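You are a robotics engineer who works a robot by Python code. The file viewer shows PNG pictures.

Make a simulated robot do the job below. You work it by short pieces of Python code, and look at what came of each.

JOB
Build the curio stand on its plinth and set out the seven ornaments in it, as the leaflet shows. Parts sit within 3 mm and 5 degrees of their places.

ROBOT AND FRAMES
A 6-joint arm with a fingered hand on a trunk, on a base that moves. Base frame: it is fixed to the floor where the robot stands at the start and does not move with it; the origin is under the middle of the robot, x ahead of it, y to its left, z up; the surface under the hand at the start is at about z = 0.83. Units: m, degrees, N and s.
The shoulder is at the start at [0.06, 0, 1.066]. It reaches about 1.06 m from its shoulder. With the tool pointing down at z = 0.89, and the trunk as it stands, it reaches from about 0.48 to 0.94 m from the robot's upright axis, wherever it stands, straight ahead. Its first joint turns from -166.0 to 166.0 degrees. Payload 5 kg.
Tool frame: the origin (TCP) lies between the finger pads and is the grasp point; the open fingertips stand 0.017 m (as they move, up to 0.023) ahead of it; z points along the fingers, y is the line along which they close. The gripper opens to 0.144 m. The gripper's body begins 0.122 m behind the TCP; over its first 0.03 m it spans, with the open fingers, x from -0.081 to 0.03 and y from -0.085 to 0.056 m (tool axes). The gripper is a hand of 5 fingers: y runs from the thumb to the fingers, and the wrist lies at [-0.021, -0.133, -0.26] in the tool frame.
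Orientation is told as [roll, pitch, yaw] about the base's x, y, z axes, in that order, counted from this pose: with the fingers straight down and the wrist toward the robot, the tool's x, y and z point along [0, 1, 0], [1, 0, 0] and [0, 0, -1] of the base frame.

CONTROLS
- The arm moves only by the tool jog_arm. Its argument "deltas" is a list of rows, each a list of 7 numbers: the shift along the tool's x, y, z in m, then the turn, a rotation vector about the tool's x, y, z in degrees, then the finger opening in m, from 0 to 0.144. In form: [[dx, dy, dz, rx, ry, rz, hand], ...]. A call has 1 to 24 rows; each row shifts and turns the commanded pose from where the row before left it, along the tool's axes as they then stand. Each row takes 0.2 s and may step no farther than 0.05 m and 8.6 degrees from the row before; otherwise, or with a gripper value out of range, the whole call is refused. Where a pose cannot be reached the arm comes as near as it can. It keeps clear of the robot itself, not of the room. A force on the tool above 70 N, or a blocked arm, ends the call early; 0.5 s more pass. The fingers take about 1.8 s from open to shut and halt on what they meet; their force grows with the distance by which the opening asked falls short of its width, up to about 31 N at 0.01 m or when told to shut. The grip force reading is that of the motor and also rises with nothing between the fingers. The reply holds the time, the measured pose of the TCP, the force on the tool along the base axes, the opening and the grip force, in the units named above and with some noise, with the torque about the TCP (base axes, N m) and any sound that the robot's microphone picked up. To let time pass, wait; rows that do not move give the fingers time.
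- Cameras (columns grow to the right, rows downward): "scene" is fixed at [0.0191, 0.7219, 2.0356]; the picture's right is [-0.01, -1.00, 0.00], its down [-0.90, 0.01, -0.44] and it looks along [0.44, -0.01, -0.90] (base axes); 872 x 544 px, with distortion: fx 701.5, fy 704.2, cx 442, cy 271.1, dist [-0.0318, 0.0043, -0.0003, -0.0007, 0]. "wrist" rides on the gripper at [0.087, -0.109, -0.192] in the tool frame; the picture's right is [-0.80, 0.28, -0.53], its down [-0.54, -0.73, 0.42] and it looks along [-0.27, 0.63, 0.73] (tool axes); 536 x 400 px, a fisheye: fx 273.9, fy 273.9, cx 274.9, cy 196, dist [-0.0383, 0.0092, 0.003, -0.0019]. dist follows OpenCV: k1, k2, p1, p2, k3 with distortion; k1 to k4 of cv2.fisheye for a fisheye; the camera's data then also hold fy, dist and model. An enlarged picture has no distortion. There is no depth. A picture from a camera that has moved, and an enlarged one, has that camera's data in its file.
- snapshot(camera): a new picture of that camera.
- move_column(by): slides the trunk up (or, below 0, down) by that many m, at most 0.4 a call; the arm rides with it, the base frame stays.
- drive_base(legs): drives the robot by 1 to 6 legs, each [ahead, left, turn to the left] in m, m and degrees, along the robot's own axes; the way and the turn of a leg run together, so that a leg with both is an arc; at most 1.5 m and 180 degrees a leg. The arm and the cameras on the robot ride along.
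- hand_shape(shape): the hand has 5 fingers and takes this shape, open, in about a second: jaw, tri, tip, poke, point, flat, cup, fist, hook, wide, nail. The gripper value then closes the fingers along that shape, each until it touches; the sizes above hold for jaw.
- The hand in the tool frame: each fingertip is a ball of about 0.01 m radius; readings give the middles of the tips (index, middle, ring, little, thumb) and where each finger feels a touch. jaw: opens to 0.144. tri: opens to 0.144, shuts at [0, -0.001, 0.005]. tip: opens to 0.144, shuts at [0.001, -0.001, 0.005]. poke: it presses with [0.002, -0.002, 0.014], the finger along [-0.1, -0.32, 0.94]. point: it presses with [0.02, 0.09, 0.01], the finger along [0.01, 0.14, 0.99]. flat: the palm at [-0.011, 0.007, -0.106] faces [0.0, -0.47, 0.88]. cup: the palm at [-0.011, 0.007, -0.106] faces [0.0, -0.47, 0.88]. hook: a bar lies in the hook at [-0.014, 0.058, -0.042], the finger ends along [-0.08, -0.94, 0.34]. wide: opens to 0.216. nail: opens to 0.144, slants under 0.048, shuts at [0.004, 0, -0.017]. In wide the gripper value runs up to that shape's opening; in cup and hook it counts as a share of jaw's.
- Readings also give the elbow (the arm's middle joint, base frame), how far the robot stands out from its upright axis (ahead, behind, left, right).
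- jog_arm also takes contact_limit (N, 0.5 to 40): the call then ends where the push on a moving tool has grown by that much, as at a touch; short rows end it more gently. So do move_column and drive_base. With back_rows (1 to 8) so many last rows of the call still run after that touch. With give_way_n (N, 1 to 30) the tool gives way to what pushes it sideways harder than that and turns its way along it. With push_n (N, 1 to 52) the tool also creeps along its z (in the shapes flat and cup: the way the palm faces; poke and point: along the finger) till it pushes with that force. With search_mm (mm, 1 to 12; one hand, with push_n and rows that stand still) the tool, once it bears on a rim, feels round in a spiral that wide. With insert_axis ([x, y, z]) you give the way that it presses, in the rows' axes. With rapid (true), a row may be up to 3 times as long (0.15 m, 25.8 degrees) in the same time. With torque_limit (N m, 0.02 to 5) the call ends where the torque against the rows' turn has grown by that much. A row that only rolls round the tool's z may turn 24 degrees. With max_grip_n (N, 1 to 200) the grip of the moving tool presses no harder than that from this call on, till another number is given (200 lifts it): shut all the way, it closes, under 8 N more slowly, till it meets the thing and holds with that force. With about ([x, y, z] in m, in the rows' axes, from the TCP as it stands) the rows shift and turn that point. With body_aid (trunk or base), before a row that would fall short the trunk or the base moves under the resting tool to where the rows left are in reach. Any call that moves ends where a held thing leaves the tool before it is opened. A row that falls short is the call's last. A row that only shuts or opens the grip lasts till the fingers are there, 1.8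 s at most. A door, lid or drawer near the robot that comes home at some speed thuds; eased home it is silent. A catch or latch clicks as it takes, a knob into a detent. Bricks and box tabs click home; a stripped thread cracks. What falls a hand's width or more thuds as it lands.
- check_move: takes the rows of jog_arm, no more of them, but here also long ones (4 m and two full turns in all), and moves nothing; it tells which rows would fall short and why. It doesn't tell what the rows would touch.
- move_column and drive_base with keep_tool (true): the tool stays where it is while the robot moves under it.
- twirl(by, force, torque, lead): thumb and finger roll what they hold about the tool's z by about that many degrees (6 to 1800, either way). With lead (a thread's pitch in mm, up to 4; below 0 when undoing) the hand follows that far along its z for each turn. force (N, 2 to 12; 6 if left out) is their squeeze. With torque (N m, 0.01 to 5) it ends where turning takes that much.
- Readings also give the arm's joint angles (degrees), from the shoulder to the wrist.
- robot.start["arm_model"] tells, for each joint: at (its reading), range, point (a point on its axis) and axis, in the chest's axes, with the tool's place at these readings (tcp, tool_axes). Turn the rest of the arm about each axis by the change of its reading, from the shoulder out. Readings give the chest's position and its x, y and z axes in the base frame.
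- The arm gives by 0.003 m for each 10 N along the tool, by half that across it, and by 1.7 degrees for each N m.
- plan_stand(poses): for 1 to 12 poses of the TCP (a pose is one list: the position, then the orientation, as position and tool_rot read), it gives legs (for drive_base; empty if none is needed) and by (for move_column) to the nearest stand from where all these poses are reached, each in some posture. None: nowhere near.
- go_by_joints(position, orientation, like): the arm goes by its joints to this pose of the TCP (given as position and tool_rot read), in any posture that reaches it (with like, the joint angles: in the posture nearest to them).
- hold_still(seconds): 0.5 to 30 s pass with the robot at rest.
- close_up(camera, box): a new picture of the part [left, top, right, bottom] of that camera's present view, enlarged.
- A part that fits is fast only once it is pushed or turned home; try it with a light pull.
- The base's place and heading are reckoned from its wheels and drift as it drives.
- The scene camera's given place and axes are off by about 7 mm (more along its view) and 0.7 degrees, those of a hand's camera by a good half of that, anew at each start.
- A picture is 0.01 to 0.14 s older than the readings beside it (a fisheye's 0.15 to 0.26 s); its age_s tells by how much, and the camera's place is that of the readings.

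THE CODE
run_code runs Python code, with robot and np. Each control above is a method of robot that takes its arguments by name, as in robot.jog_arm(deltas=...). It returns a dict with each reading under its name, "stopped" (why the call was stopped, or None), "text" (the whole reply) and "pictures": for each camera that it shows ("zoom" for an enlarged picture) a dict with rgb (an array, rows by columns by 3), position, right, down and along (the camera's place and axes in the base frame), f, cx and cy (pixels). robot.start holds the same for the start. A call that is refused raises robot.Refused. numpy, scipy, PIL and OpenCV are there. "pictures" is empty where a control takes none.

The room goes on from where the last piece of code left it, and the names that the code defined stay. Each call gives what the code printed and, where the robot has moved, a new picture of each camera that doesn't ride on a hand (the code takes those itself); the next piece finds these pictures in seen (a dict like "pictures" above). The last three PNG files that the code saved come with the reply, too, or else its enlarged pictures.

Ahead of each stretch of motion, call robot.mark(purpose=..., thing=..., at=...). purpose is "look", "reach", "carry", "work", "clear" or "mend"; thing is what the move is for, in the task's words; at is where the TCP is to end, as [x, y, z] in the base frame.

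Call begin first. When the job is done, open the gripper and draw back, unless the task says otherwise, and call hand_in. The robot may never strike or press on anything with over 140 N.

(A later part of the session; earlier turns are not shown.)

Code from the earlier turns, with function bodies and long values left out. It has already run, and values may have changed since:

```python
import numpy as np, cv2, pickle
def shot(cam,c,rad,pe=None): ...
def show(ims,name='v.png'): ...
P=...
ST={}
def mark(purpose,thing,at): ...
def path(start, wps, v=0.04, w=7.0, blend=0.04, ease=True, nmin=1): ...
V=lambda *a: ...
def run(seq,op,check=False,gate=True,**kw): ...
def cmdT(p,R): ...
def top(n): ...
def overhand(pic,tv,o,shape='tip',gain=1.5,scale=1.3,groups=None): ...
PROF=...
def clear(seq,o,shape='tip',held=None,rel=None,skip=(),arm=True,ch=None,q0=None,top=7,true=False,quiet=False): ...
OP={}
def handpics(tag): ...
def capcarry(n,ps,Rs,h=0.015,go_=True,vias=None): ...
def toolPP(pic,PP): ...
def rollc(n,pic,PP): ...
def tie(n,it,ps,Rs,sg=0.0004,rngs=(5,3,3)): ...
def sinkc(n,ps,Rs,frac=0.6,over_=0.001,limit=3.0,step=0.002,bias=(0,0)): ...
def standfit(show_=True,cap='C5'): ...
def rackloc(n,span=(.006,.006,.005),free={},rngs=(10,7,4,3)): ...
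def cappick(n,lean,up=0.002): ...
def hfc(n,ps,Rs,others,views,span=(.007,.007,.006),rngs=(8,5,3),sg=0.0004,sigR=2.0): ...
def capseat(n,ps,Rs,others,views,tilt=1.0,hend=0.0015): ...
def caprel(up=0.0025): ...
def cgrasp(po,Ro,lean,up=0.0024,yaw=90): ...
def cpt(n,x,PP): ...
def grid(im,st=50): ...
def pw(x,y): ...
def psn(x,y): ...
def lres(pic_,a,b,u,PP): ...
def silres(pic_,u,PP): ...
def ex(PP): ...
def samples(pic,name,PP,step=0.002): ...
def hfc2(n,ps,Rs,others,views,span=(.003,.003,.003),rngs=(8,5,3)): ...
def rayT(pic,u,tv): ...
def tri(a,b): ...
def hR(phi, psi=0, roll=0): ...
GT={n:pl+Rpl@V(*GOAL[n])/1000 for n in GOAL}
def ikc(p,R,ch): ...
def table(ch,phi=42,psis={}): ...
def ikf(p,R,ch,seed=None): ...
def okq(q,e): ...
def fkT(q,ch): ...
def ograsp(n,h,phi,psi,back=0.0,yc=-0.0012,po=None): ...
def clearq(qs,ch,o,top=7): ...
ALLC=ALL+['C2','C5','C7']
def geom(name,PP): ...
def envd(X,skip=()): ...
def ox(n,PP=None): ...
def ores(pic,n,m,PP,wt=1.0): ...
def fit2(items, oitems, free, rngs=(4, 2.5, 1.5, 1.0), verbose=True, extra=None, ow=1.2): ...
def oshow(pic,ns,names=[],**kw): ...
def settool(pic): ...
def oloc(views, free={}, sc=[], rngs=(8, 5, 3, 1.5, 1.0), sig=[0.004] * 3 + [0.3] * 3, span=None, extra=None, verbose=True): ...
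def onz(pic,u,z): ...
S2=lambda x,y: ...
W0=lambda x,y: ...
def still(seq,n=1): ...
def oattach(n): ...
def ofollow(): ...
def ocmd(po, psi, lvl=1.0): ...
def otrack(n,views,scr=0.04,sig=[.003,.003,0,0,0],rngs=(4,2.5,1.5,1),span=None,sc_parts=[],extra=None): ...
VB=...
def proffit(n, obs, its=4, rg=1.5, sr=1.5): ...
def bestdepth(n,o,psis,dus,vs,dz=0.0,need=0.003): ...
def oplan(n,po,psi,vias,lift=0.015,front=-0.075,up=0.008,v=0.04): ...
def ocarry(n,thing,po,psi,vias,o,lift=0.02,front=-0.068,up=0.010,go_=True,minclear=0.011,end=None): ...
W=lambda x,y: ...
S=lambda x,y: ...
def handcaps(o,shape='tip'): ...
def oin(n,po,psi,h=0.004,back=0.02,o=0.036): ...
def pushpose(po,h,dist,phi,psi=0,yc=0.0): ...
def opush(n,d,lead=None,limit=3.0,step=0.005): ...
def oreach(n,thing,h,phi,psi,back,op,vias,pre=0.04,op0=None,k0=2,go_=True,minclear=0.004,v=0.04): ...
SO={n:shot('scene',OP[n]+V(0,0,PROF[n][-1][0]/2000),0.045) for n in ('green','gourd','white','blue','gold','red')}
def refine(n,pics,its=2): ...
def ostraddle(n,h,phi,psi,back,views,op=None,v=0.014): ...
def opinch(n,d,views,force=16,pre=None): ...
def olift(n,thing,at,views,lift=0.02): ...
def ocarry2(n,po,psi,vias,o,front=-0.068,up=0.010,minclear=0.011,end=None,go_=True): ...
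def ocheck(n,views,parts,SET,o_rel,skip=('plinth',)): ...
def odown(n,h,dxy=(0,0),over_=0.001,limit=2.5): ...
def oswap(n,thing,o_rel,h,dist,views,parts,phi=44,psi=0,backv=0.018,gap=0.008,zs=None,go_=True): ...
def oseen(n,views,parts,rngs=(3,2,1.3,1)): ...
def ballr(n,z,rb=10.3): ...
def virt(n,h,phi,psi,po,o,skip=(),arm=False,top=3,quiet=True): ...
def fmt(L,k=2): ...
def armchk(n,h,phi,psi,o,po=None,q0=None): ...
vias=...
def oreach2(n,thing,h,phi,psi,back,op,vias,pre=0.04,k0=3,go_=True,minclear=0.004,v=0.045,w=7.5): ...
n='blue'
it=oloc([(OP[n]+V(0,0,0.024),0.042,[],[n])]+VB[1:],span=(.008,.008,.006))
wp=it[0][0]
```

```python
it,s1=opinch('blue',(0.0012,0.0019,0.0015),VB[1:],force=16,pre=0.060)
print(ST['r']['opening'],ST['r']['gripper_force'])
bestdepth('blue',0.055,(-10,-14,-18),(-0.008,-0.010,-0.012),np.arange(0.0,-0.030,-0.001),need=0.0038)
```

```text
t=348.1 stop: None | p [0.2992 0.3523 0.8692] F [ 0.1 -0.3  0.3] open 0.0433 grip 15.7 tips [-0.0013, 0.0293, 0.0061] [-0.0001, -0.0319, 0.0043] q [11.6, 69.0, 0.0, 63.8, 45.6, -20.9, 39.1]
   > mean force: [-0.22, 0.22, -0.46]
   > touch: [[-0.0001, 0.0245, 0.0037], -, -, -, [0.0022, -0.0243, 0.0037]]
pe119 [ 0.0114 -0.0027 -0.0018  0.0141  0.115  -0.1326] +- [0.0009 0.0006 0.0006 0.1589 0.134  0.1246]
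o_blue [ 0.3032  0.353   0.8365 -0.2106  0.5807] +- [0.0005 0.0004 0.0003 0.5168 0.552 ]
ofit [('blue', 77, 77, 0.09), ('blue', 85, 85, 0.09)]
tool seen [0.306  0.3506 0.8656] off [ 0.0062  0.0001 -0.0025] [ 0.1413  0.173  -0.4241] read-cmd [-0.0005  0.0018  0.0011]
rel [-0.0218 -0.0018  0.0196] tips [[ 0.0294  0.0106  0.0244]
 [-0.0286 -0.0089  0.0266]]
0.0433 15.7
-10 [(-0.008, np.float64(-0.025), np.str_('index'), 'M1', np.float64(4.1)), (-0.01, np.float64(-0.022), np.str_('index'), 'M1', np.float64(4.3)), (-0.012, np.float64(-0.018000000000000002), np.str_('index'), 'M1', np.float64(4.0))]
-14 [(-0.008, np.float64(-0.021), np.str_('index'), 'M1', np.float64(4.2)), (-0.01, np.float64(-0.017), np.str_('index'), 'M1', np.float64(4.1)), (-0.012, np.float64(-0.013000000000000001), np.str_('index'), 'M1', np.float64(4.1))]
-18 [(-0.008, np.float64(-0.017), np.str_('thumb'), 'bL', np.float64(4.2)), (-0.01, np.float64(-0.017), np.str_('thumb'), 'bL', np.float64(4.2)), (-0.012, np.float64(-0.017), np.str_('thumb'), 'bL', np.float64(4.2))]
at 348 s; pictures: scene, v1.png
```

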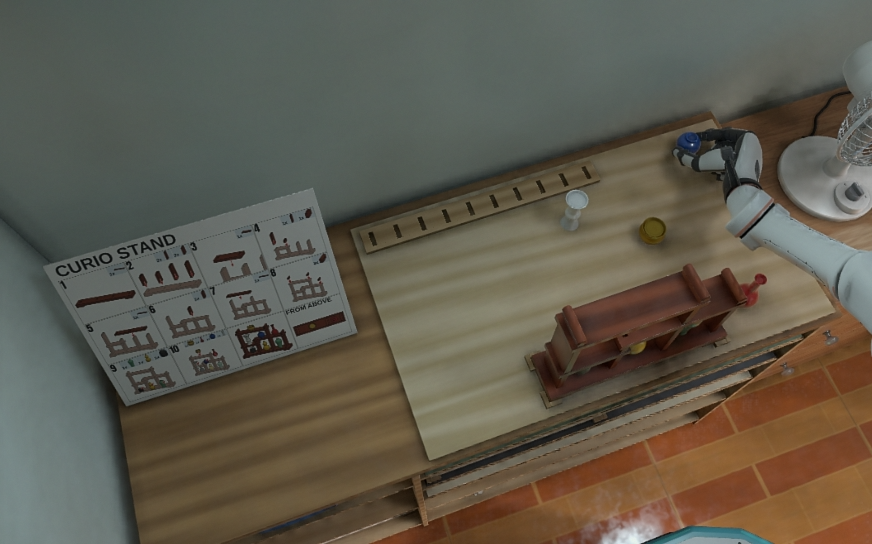

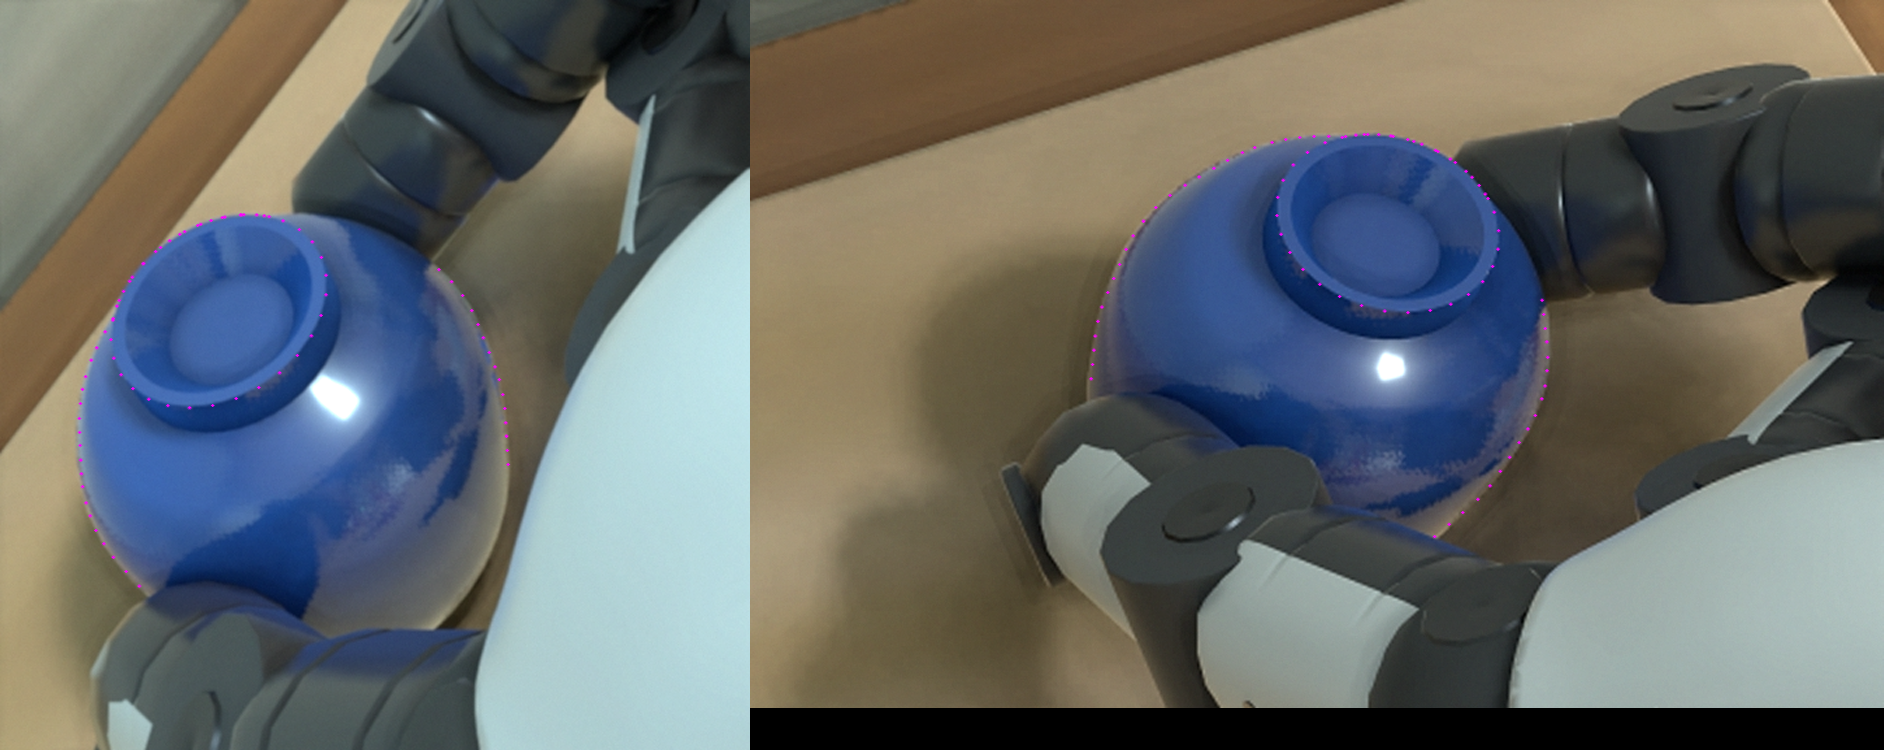

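```python
SET=V(GT['blue'][0]-0.011,-0.0155,GT['blue'][2]); PSI=-14
pc,Rc=ocmd(SET,PSI)
tilt=olift('blue','blue jar',pc+ST['off'],VB[1:]); print(tilt,ST['r']['gripper_force'],ST['r']['opening'])
vias=[((0.27,0.27,1.03),0.1),((0.08,0.10,1.155),0.5),((-0.02,-0.02,1.165),0.8),((-0.035,-0.105,1.11),1.0)]
ocarry2('blue',SET,PSI,vias,0.044,front=-0.078,up=0.012,go_=False)
```

```text
t=349.3 stop: None | p [0.2997 0.3508 0.8884] F [ 1.1 -0.3 -0.2] open 0.0431 grip 16.2 tips [-0.0013, 0.0293, 0.0061] [-0.0001, -0.0319, 0.0043] q [11.8, 66.5, 0.0, 65.2, 46.2, -19.6, 37.5]
   > touch: [[-0.0004, 0.0236, 0.0043], -, -, -, [0.0021, -0.0246, 0.004]]
pe120 [ 0.0099 -0.001  -0.0014 -0.0535  0.048  -0.3989] +- [0.0013 0.0008 0.0007 0.1804 0.199  0.1638]
o_blue [ 0.3033  0.3531  0.8563 -0.5627  0.6704] +- [0.0006 0.0006 0.0007 0.5543 0.6017]
ofit [('blue', 78, 78, 0.12), ('blue', 83, 83, 0.11)]
tool seen [0.3061 0.351  0.8855] off [ 0.0063  0.0005 -0.0026] [-0.0238  0.1887 -0.4393] read-cmd [-0.0001  0.0003  0.0003]
slip [-0.0001 -0.     -0.0001]
0.8752573026987976 16.2 0.0431
CLEAR mm: held/mat 30@0, held/bL 32@20, held/bM 36@21, held/C5 37@13, thumb/bL 37@20 | rows 23
   q min [-49.   8.  67.  45. -96.  19.   0.] max [ 12.1  64.9 126.1 148.2 -20.5  58.3   0. ] end [-46.  21. 126. 141. -88.  58.   0.]
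23 every row is in reach
fingertips at the last pose, as now bent (base frame): [[0.363, 0.339, 1.027], [0.283, 0.365, 1.069], [0.261, 0.366, 1.056], [0.245, 0.366, 1.046], [0.357, 0.401, 1.027]]
at 349 s; pictures: scene, v1.png
```

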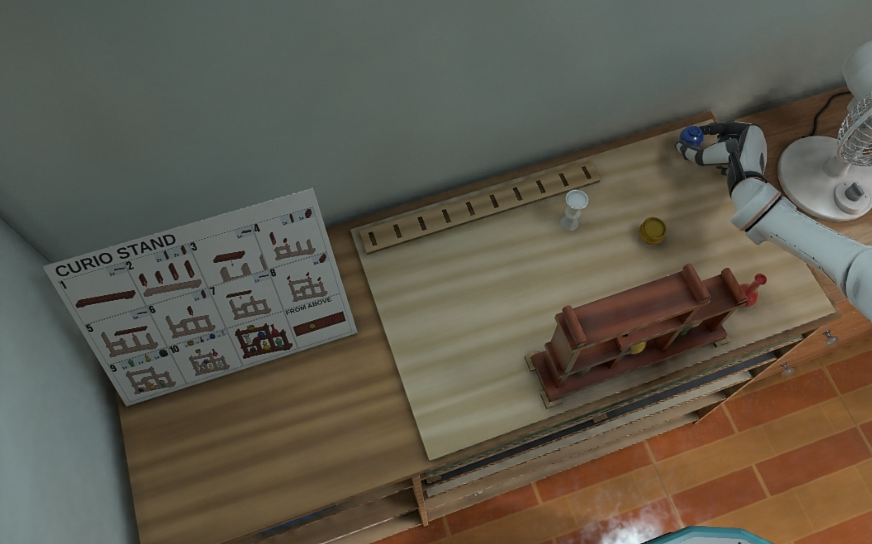

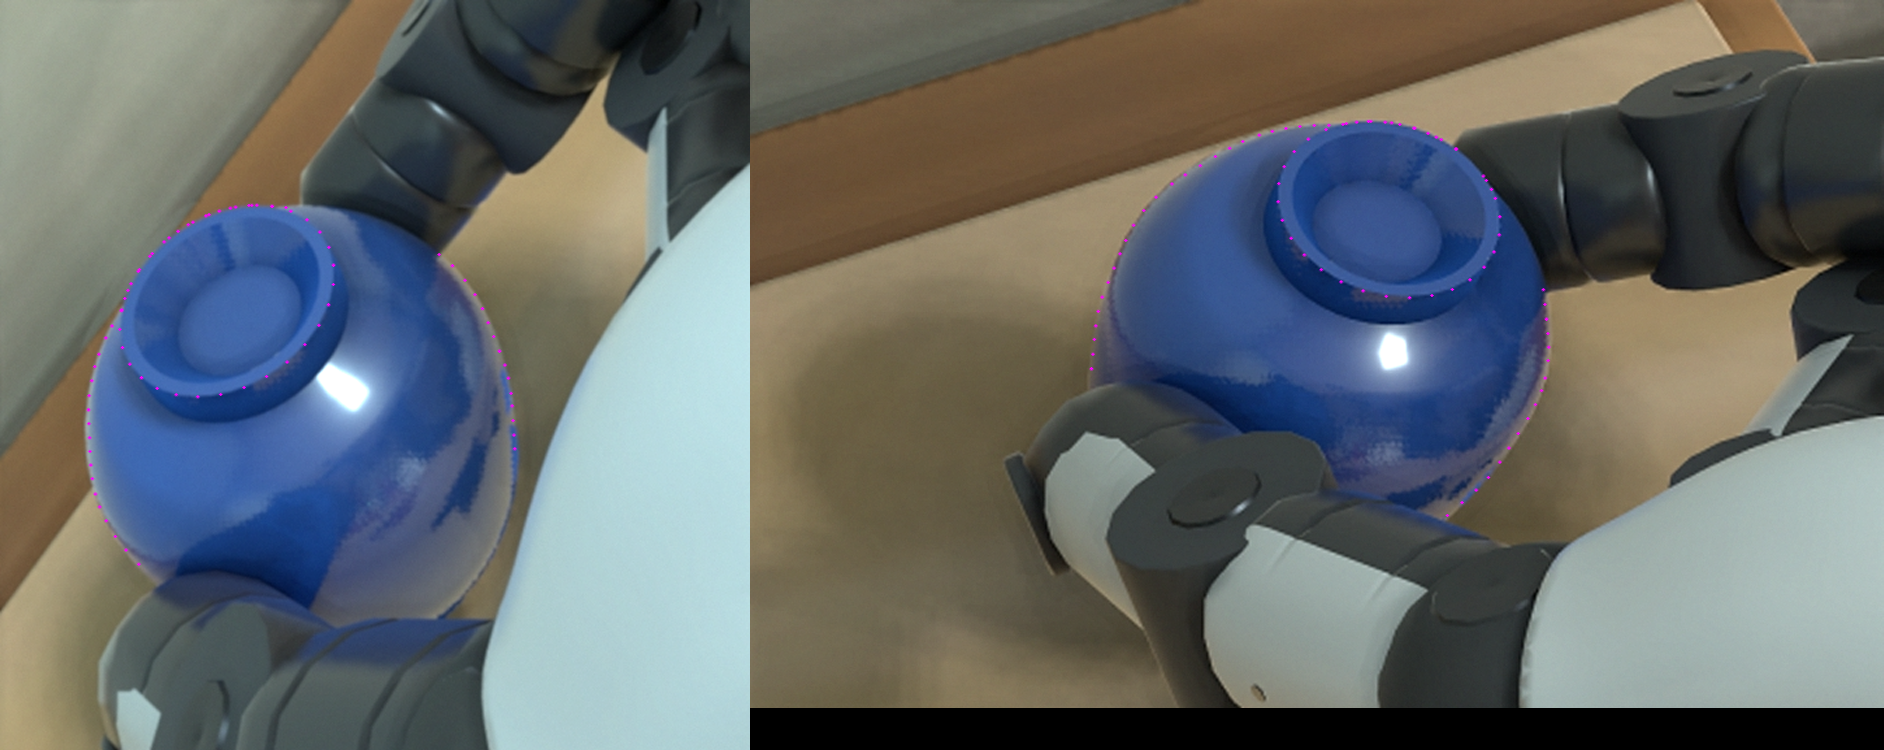

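```python
P['o_blue'][3:]=[-0.2,0.1]; oattach('blue')
r=ocarry2('blue',SET,PSI,vias,0.044,front=-0.078,up=0.012)
BP=['bM','M1','bL']
VS4=[(V(-0.06,-0.02,1.04),0.07,ALLC,[]),(V(0.06,-0.02,1.03),0.06,ALLC,[])]
rel=ST['rel']
it,s1=otrack('blue',VS4,sig=[.0015,.0015,.001,1,1],span=(.006,.006,.005),sc_parts=BP,scr=0.06)
seen_=ox('blue').copy(); ST['rel']=rel; ofollow(); print(seen_,ox('blue'))
```

```text
CLEAR mm: held/mat 30@0, held/bL 32@20, held/bM 36@21, held/C5 37@13, thumb/bL 37@20 | rows 23
   q min [-48.   7.  67.  45. -95.  19.   0.] max [ 12.1  64.9 126.3 148.1 -20.5  58.    0. ] end [-46.  21. 126. 141. -87.  58.   0.]
t=354.9 stop: None | p [-0.016  -0.0829  1.0311] F [-0.4  0.7 -1.2] open 0.0403 grip 16.2 tips [0.0012, 0.0313, 0.0063] [0.0009, -0.0316, 0.0036] q [-46.0, 20.1, 0.0, 125.8, 141.6, -87.4, 57.0]
   > touch: [[0.001, 0.0241, 0.0045], -, -, -, [0.0021, -0.024, 0.0039]]
coarse pe121 [-0.001 -0.004  0.002]
pe121 [ 0.007  -0.0058  0.0003 -0.0626 -0.0108  0.0014] +- [0.0003 0.0003 0.0002 0.0488 0.0467 0.0428]
o_blue [-0.0105 -0.0799  0.9982  0.5399  0.2211] +- [0.0004 0.0003 0.0005 0.4378 0.5079]
ofit [('blue', 77, 77, 0.2), ('blue', 95, 95, 0.13)]
tool seen [-0.0119 -0.0863  1.029 ] off [ 0.0047 -0.0044  0.0003] [-0.1513  0.0546 -0.0769] read-cmd [ 0.0005 -0.001   0.0024]
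[-0.0105 -0.0799  0.9982  0.5399  0.2211] [-0.0129 -0.083   0.9998 -0.127  -0.134 ]
at 355 s; pictures: scene, v1.png
```

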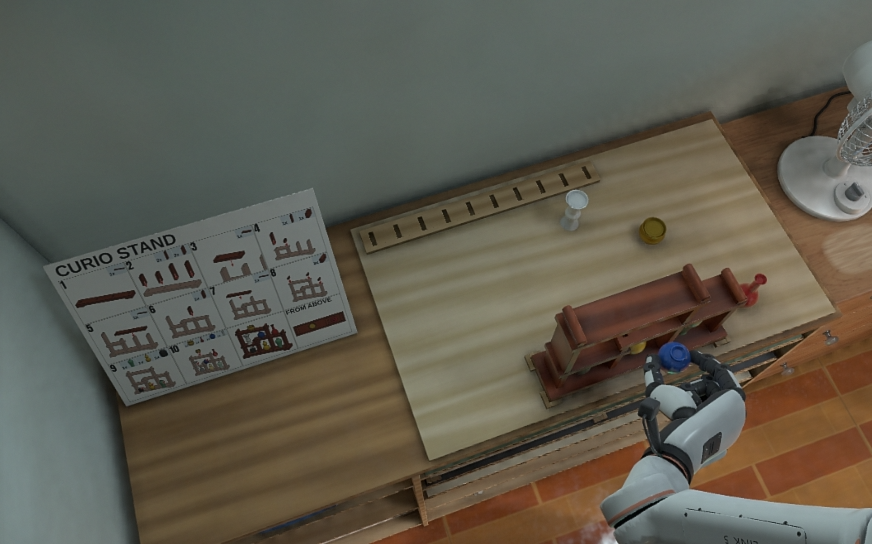

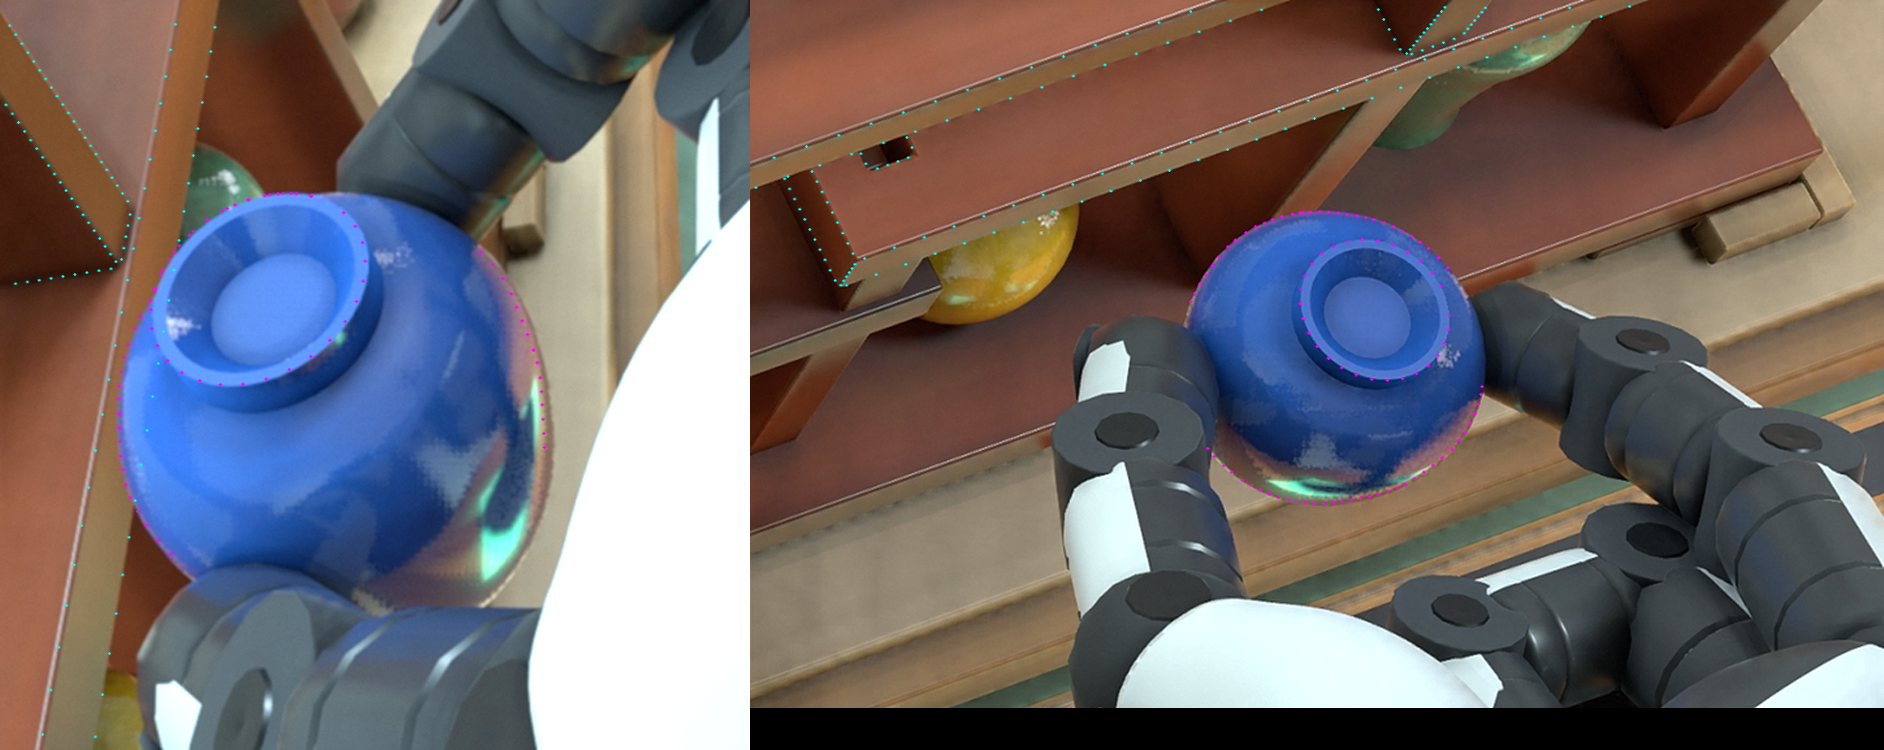

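```python
wp2=it[0][0]
p,R=ST['tv']
print('rel now (both cams)',(seen_[:3]-p)@R,' old',rel[0])
P['o_blue']=seen_.copy(); P['o_blue'][3:]=0
fit2([],[(wp2,['blue'])],{'o_blue':(None,[.01,.01,.01,0.3,0.3])},rngs=(2,1.3,1.0))
print('wrist only',(ox('blue')[:3]-p)@R)
w_only=ox('blue').copy()
P['o_blue']=seen_.copy(); P['o_blue'][3:]=0
fit2([],[(wp2,['blue']),(s1,['blue'])],{'o_blue':(None,[.01,.01,.01,0.3,0.3])},rngs=(2,1.3,1.0))
print('both free',(ox('blue')[:3]-p)@R)
s2=shot('scene',p,0.07)
show([overhand(s2,ST['tv'],0.0415,gain=1.4,scale=1.3,groups=['thumb','index']),oshow(wp2,['blue'],gain=1.2,scale=1.3)],'v1.png')
```

```text
rel now (both cams) [-0.021  -0.0002  0.0234]  old [-0.0219 -0.0018  0.0196]
o_blue [-0.0126 -0.0819  1.001   0.0467  0.0403] +- [0.0009 0.0005 0.001  0.2706 0.2891]
ofit [('blue', 75, 76, 0.08)]
wrist only [-0.0202 -0.0018  0.0197]
o_blue [-0.0102 -0.08    0.9978  0.2093  0.0231] +- [0.0003 0.0002 0.0005 0.2581 0.2665]
ofit [('blue', 76, 76, 0.18), ('blue', 95, 95, 0.12)]
both free [-0.0213  0.0001  0.0236]
at 355 s; pictures: v1.png
```

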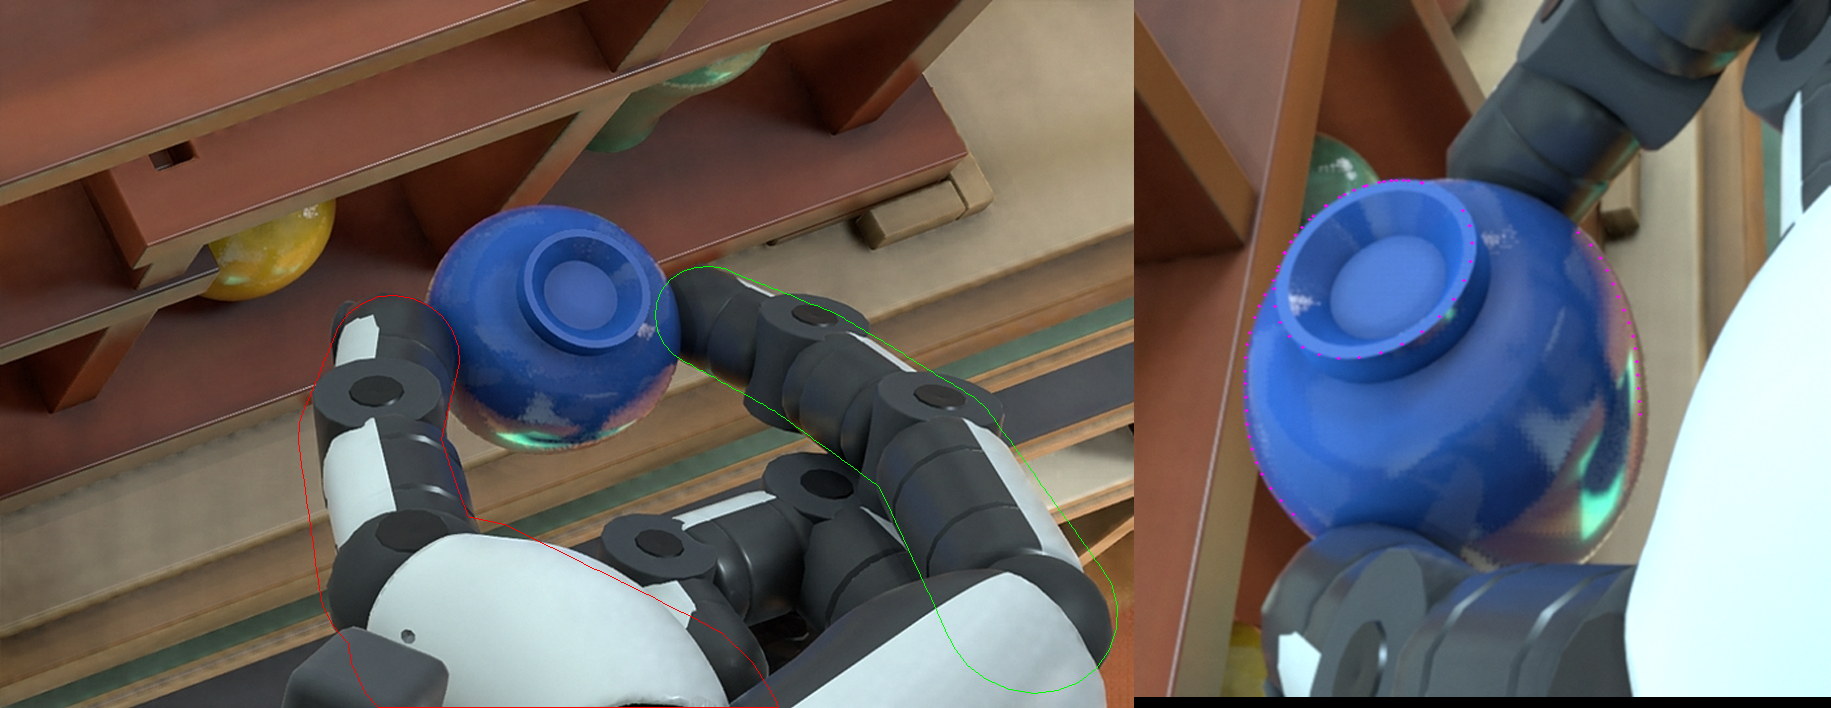

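```python
P['o_blue']=np.r_[0.7*seen_[:3]+0.3*w_only[:3],0.1,0.0]; OP['blue']=ox('blue')[:3].copy(); oattach('blue'); print(ST['rel'][0])
bestdepth('blue',0.053,(-14,-17),(-0.009,-0.011),np.arange(0.0,-0.030,-0.001),need=0.004)
pc,Rc=ocmd(SET+V(0,0,0.004),PSI); clear([(pc,Rc)],0.043,held='blue',arm=False)
```

```text
[-0.0208 -0.0007  0.0223]
-14 [(-0.009, np.float64(-0.012), np.str_('thumb'), 'bL', np.float64(4.3)), (-0.011, np.float64(-0.012), np.str_('thumb'), 'bL', np.float64(4.3))]
-17 [(-0.009, np.float64(-0.015), np.str_('thumb'), 'bL', np.float64(4.0)), (-0.011, np.float64(-0.015), np.str_('thumb'), 'bL', np.float64(4.0))]
CLEAR mm: held/bM 4@0, thumb/bL 4@0, index/M1 11@0, held/bL 17@0, index/bL 19@0, thumb/bM 19@0, index/bM 21@0 | rows 1
at 355 s; pictures: none, as the robot has not moved
```

```python
SET=V(GT['blue'][0]-0.009,-0.0155,GT['blue'][2]); PSI=-13
r=oin('blue',SET,PSI,h=0.004,o=0.043); ofollow()
seen_=ocheck('blue',VS4,BP,SET,0.053,skip=('plinth',))
```

```text
CLEAR mm: held/bM 4@8, thumb/bL 5@8, index/M1 9@8, held/bL 15@4, index/bL 18@8, thumb/bM 19@8, index/bM 21@8 | rows 10
   q min [-46.  20. 119. 136. -87.  53.   0.] max [-40.1  26.  126.3 141.1 -84.   57.6   0. ] end [-40.  26. 119. 136. -84.  53.   0.]
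t=358.1 stop: None | p [-0.014  -0.0171  1.0196] F [-0.9 -0.  -1.2] open 0.0395 grip 15.7 tips [0.001, 0.03, 0.0061] [-0.001, -0.031, 0.0034] q [-39.9, 26.2, 0.0, 117.6, 136.2, -83.9, 52.2]
   > touch: [[0.0007, 0.0246, 0.0059], -, -, -, [0.0017, -0.0241, 0.0044]]
coarse pe122 [0.    0.001 0.001]
pe122 [ 0.0066 -0.0055  0.0001  0.0427 -0.1724  0.015 ] +- [0.0004 0.0002 0.0003 0.0496 0.0697 0.0459]
o_blue [-0.0097 -0.0155  0.9897 -0.5052 -0.0319] +- [0.0005 0.0003 0.0006 0.5807 0.7897]
ofit [('blue', 24, 24, 0.2), ('blue', 36, 36, 0.19)]
tool seen [-0.0094 -0.0194  1.0186] off [ 0.0053 -0.0026  0.0001] [ 0.0627  0.293  -0.3706] read-cmd [ 0.0007 -0.0003  0.001 ]
OFF seen [-0.0003  0.      0.0048] [-0.5052 -0.0319] by hand [0.0005 0.0019 0.0038]
CLEAR mm: thumb/bL 3@0, index/M1 4@0, index/bL 18@0, thumb/bM 19@0, index/bM 20@0, thumb/S3 26@0, middle/bL 28@0 | rows 1
at 358 s; pictures: scene, v1.png
```

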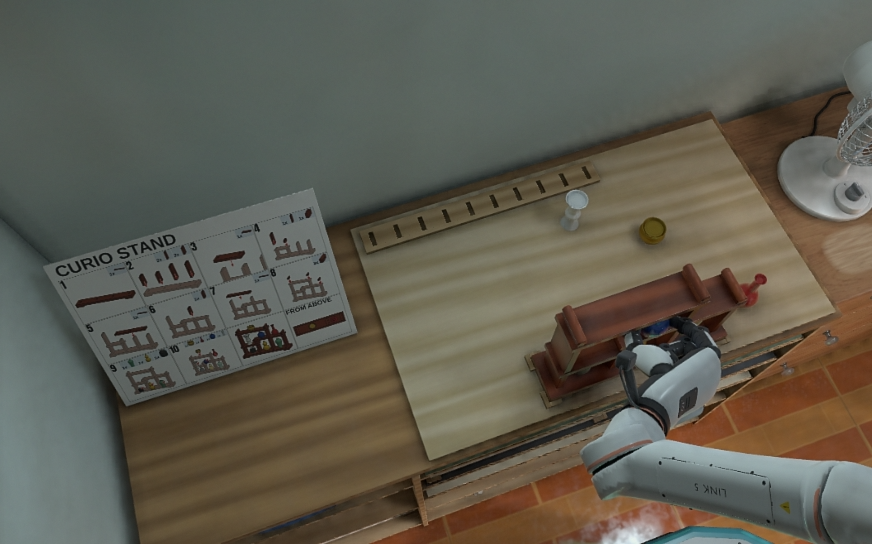

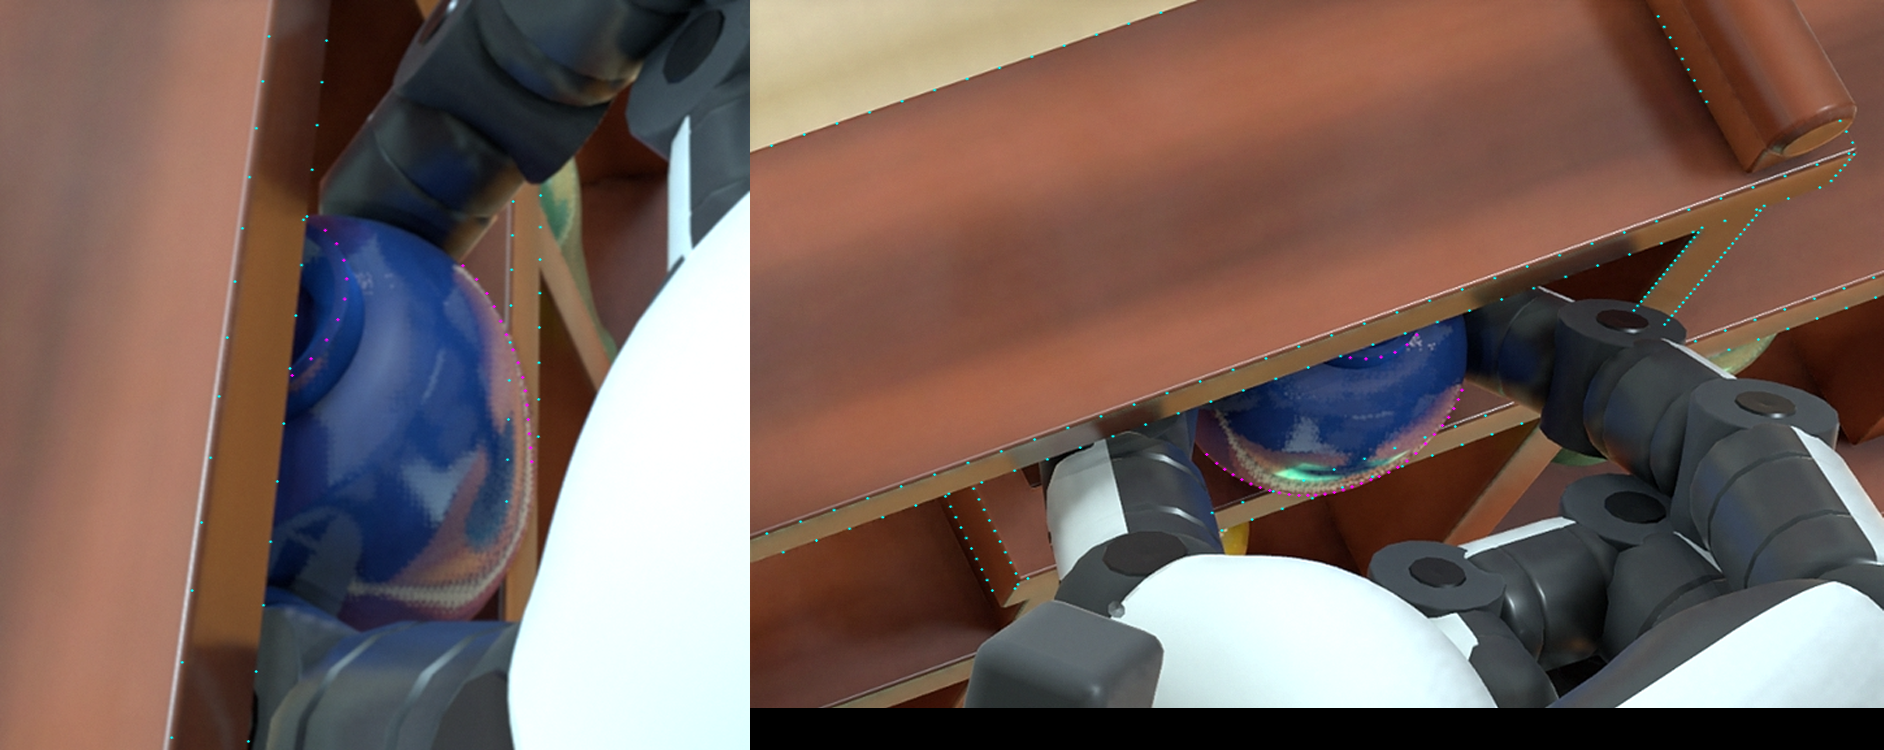

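```python
r=odown('blue',0.0045,dxy=(-0.0003,-0.0006),over_=0.0010)
print(r.get('mean force'),r['contact_force'])
seen_=ocheck('blue',VS4,BP,SET,0.053,skip=('plinth',))
def fwdv(psi): return V(-np.sin(np.radians(psi)),np.cos(np.radians(psi)),0)
def oswap2(n,thing,o_rel,h,dist,views,parts,phi,psi0,psi,backv=0.022,gap=0.007,o_push=0.010,go_=True,w=2.5):
    P['o_'+n]=V(*ox(n)[:2],GT[n][2],0,0); OP[n]=ox(n)[:3].copy(); p,R=ST['pose']
    g,Rg=pushpose(OP[n],h,dist+gap,phi,psi); gc,Rc=cmdT(g,Rg)
    s2=path((p,R),[(p-fwdv(psi0)*backv,R),(gc,Rc)],v=0.010,w=w,blend=0.008)
    seq=[(p,R),(p,R)]+still(s2,3); ops=[o_rel]*(2+len(s2)-1)+[o_push]*4
    clear(seq[:-3],o_rel,top=6); L,_=clear(seq[-4:],o_push,top=5)
    if not go_: run(seq,ops,check=True); return
    assert L[0][1][0]>0.002; ST['held']=None; mark('reach',thing,g); r=run(seq,ops)
    return oseen(n,views,parts)
P['o_blue']=0.5*(seen_+ox('blue'))
oswap2('blue','blue jar',0.053,0.022,0.029,VS4,BP,34,-13,-24,backv=0.024,go_=False)
for psi in (-18,-24,-30):
    g,Rg=pushpose(GT['blue'],0.022,0.029,34,psi); print(psi); clear([cmdT(g,Rg)],0.010,skip=('blue',),top=4)
```

```text
t=359.7 stop: stopped in row 5: the force on the tool changed by as much as was asked; the commanded pose now lies on the row's line, as far along as the tool got | p [-0.0129 -0.0176  1.0164] F [-0.6  0.5  0. ] open 0.0395 grip 15.9 tips [0.001, 0.03, 0.0061] [-0.001, -0.031, 0.0034] q [-39.9, 26.8, 0.0, 117.5, 135.8, -83.6, 52.7]
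   > touch: [[0.0001, 0.0239, 0.0048], -, -, -, [0.001, -0.0233, 0.0045]]
   > stopped in row 5: the force on the tool changed by as much as was asked; the commanded pose now lies on the row's line, as far along as the tool got
None [0.3, 0.7, 0.0]
coarse pe123 [-0.002  0.001  0.   ]
pe123 [ 0.007  -0.0054 -0.0018  0.0075 -0.0365  0.0383] +- [0.0004 0.0002 0.0003 0.05   0.0681 0.0459]
o_blue [-0.0096 -0.0147  0.9851 -0.0323  0.1911] +- [0.0005 0.0003 0.0006 0.5134 0.7142]
ofit [('blue', 26, 26, 0.19), ('blue', 40, 40, 0.11)]
tool seen [-0.0094 -0.0189  1.0148] off [ 0.0039 -0.0015 -0.0004] [ 0.0755  0.3594 -0.2941] read-cmd [ 0.0004 -0.0002  0.0012]
OFF seen [-0.0002  0.0008  0.0002] [-0.0323  0.1911] by hand [0.0005 0.0024 0.    ]
CLEAR mm: index/M1 4@0, thumb/bL 6@0, thumb/bM 15@0, index/bM 17@0, index/bL 20@0, thumb/S3 22@0, middle/bL 30@0 | rows 1
CLEAR mm: thumb/blue 1@0, index/M1 4@0, index/blue 4@0, thumb/bL 6@0, thumb/bM 10@10, middle/blue 16@0 | rows 11
   q min [-44.  25. 112. 135. -96.  53.   0.] max [-39.8  32.2 120.4 150.4 -83.7  62.4   0. ] end [-44.  32. 112. 150. -96.  62.   0.]
CLEAR mm: index/blue 5@0, thumb/blue 5@0, thumb/bM 13@0, index/bM 22@0, thumb/S3 27@0 | rows 4
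   q min [-44.  32. 112. 150. -96.  62.   0.] max [-44.2  32.2 111.5 150.4 -96.   62.4   0. ] end [-44.  32. 112. 150. -96.  62.   0.]
14 every row is in reach
fingertips at the last pose, as now bent (base frame): [[0.386, 0.363, 1.007], [0.309, 0.402, 1.047], [0.288, 0.407, 1.034], [0.273, 0.41, 1.024], [0.389, 0.424, 1.008]]
-18
CLEAR mm: thumb/bM 10@0, index/bM 12@0, thumb/bL 18@0, thumb/S3 24@0 | rows 1
   q min [-42.  30. 116. 141. -89.  59.   0.] max [-41.5  29.6 116.  140.6 -89.   58.9   0. ] end [-42.  30. 116. 141. -89.  59.   0.]
-24
CLEAR mm: thumb/bM 10@0, index/bM 12@0, thumb/bL 13@0, thumb/S3 22@0 | rows 1
   q min [-42.  33. 110. 148. -95.  60.   0.] max [-41.6  33.  110.  147.9 -94.7  60.4   0. ] end [-42.  33. 110. 148. -95.  60.   0.]
-30
CLEAR mm: thumb/bL 7@0, thumb/bM 10@0, index/bM 12@0, thumb/S3 21@0 | rows 1
   q min [ -41.   36.  104.  155. -101.   63.    0.] max [ -41.3   36.4  103.8  155.1 -100.6   62.5    0. ] end [ -41.   36.  104.  155. -101.   63.    0.]
at 360 s; pictures: scene, v1.png
```

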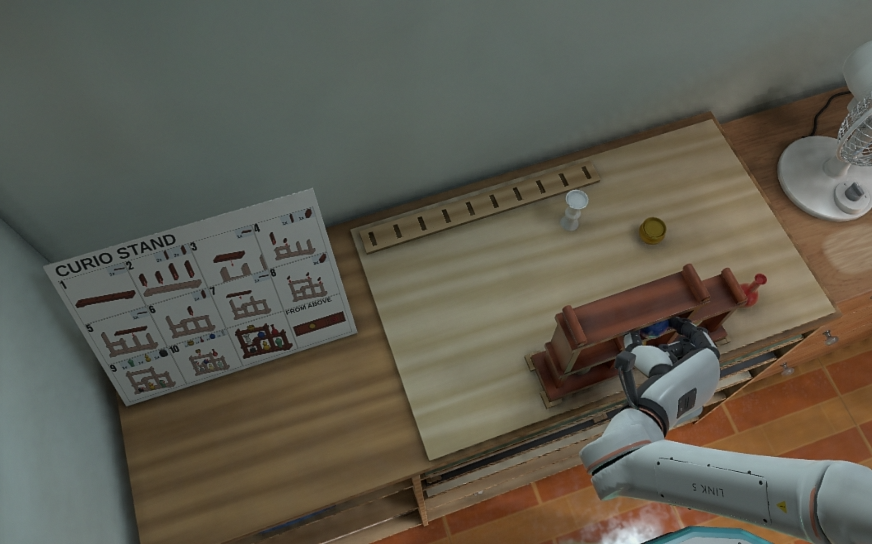

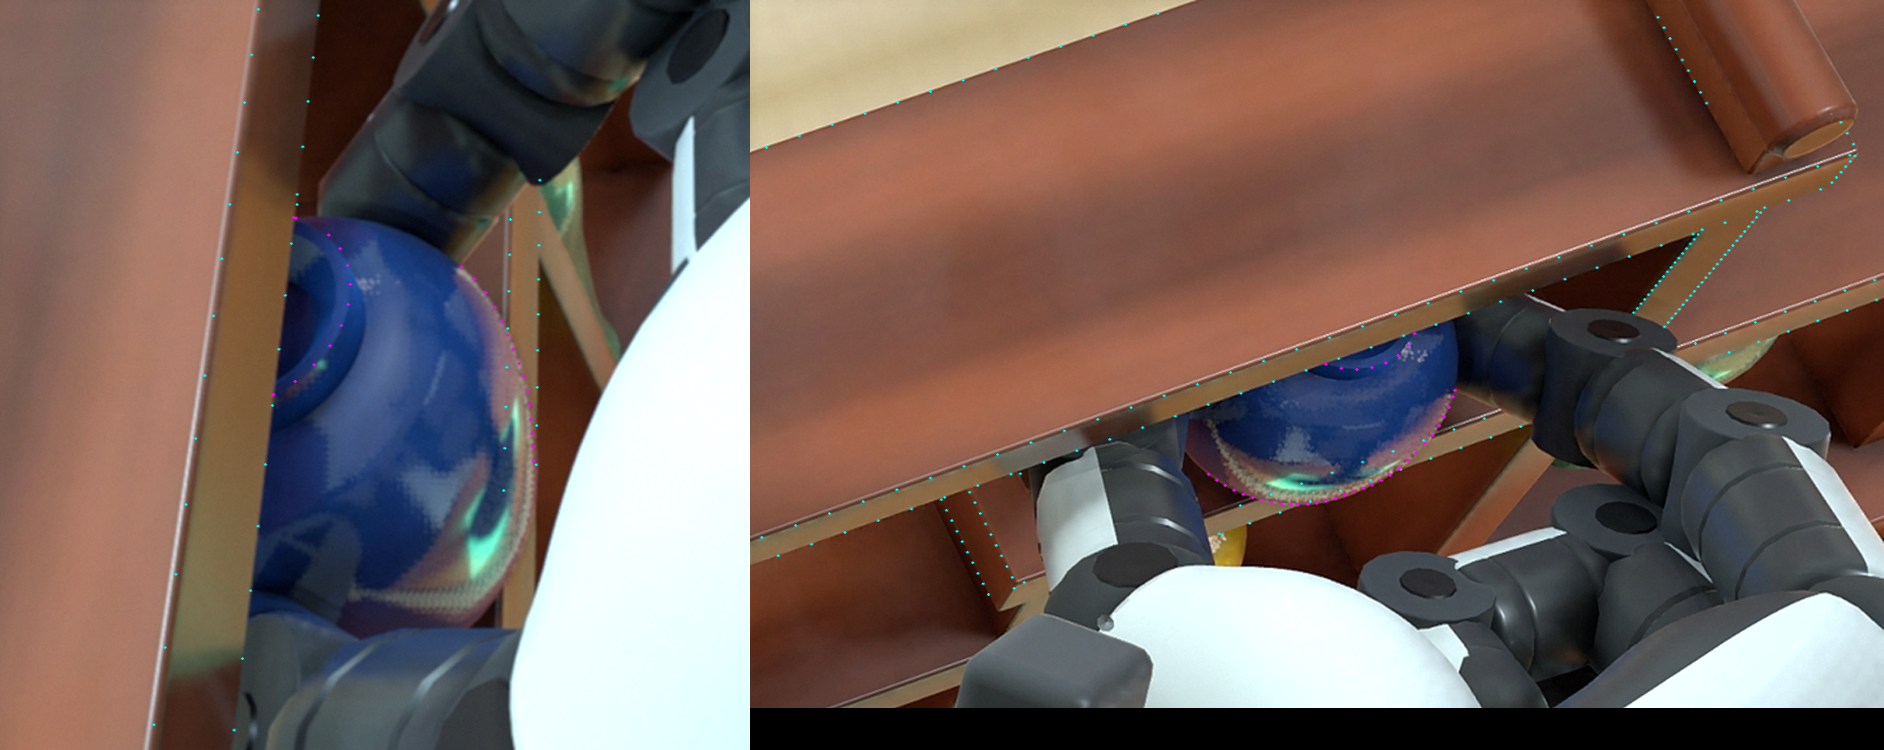

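```python
tp=oswap2('blue','blue jar',0.053,0.022,0.029,VS4,BP,34,-13,-25,backv=0.024,gap=0.008)
```

```text
CLEAR mm: thumb/blue 1@0, index/M1 4@0, index/blue 4@0, thumb/bL 6@0, thumb/bM 10@11, middle/blue 16@0 | rows 12
   q min [-44.  26. 111. 135. -97.  53.   0.] max [-39.8  32.7 120.3 151.7 -83.7  62.8   0. ] end [-44.  33. 111. 152. -97.  63.   0.]
CLEAR mm: index/blue 6@0, thumb/blue 6@0, thumb/bM 13@0, index/bM 23@0, thumb/S3 27@0 | rows 4
   q min [-44.  33. 111. 152. -97.  63.   0.] max [-44.3  32.7 110.6 151.7 -97.   62.8   0. ] end [-44.  33. 111. 152. -97.  63.   0.]
t=364.0 stop: None | p [-0.0313 -0.0481  1.0105] F [-0.8 -0.2  0.3] open 0.0111 grip 0.0 tips [0.0023, 0.0097, 0.0049] [0.0012, -0.013, 0.0029] q [-44.3, 32.8, 0.0, 109.8, 151.9, -96.9, 62.1]
   > mean force: [-0.26, -0.04, -0.08]
coarse pe124 [ 0.     0.    -0.001]
pe124 [ 0.0066 -0.0044 -0.0009 -0.0382  0.0062 -0.031 ] +- [0.0003 0.0002 0.0003 0.037  0.0563 0.0392]
o_blue [-0.0096 -0.0142  0.9849  0.      0.    ] +- [0.0002 0.0001 0.     0.     0.    ]
ofit [('blue', 63, 63, 0.24), ('blue', 56, 56, 0.09)]
tool seen [-0.0267 -0.0511  1.0087] off [ 0.0038 -0.0014 -0.0013] [-0.1569  0.1974 -0.0635] read-cmd [-0.0008  0.0016  0.0004]
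OFF [-0.0092 -0.0151  0.    ] tips [[-0.006  -0.0361  0.023 ]
 [-0.0276 -0.0287  0.0231]]
at 364 s; pictures: scene, v1.png
```

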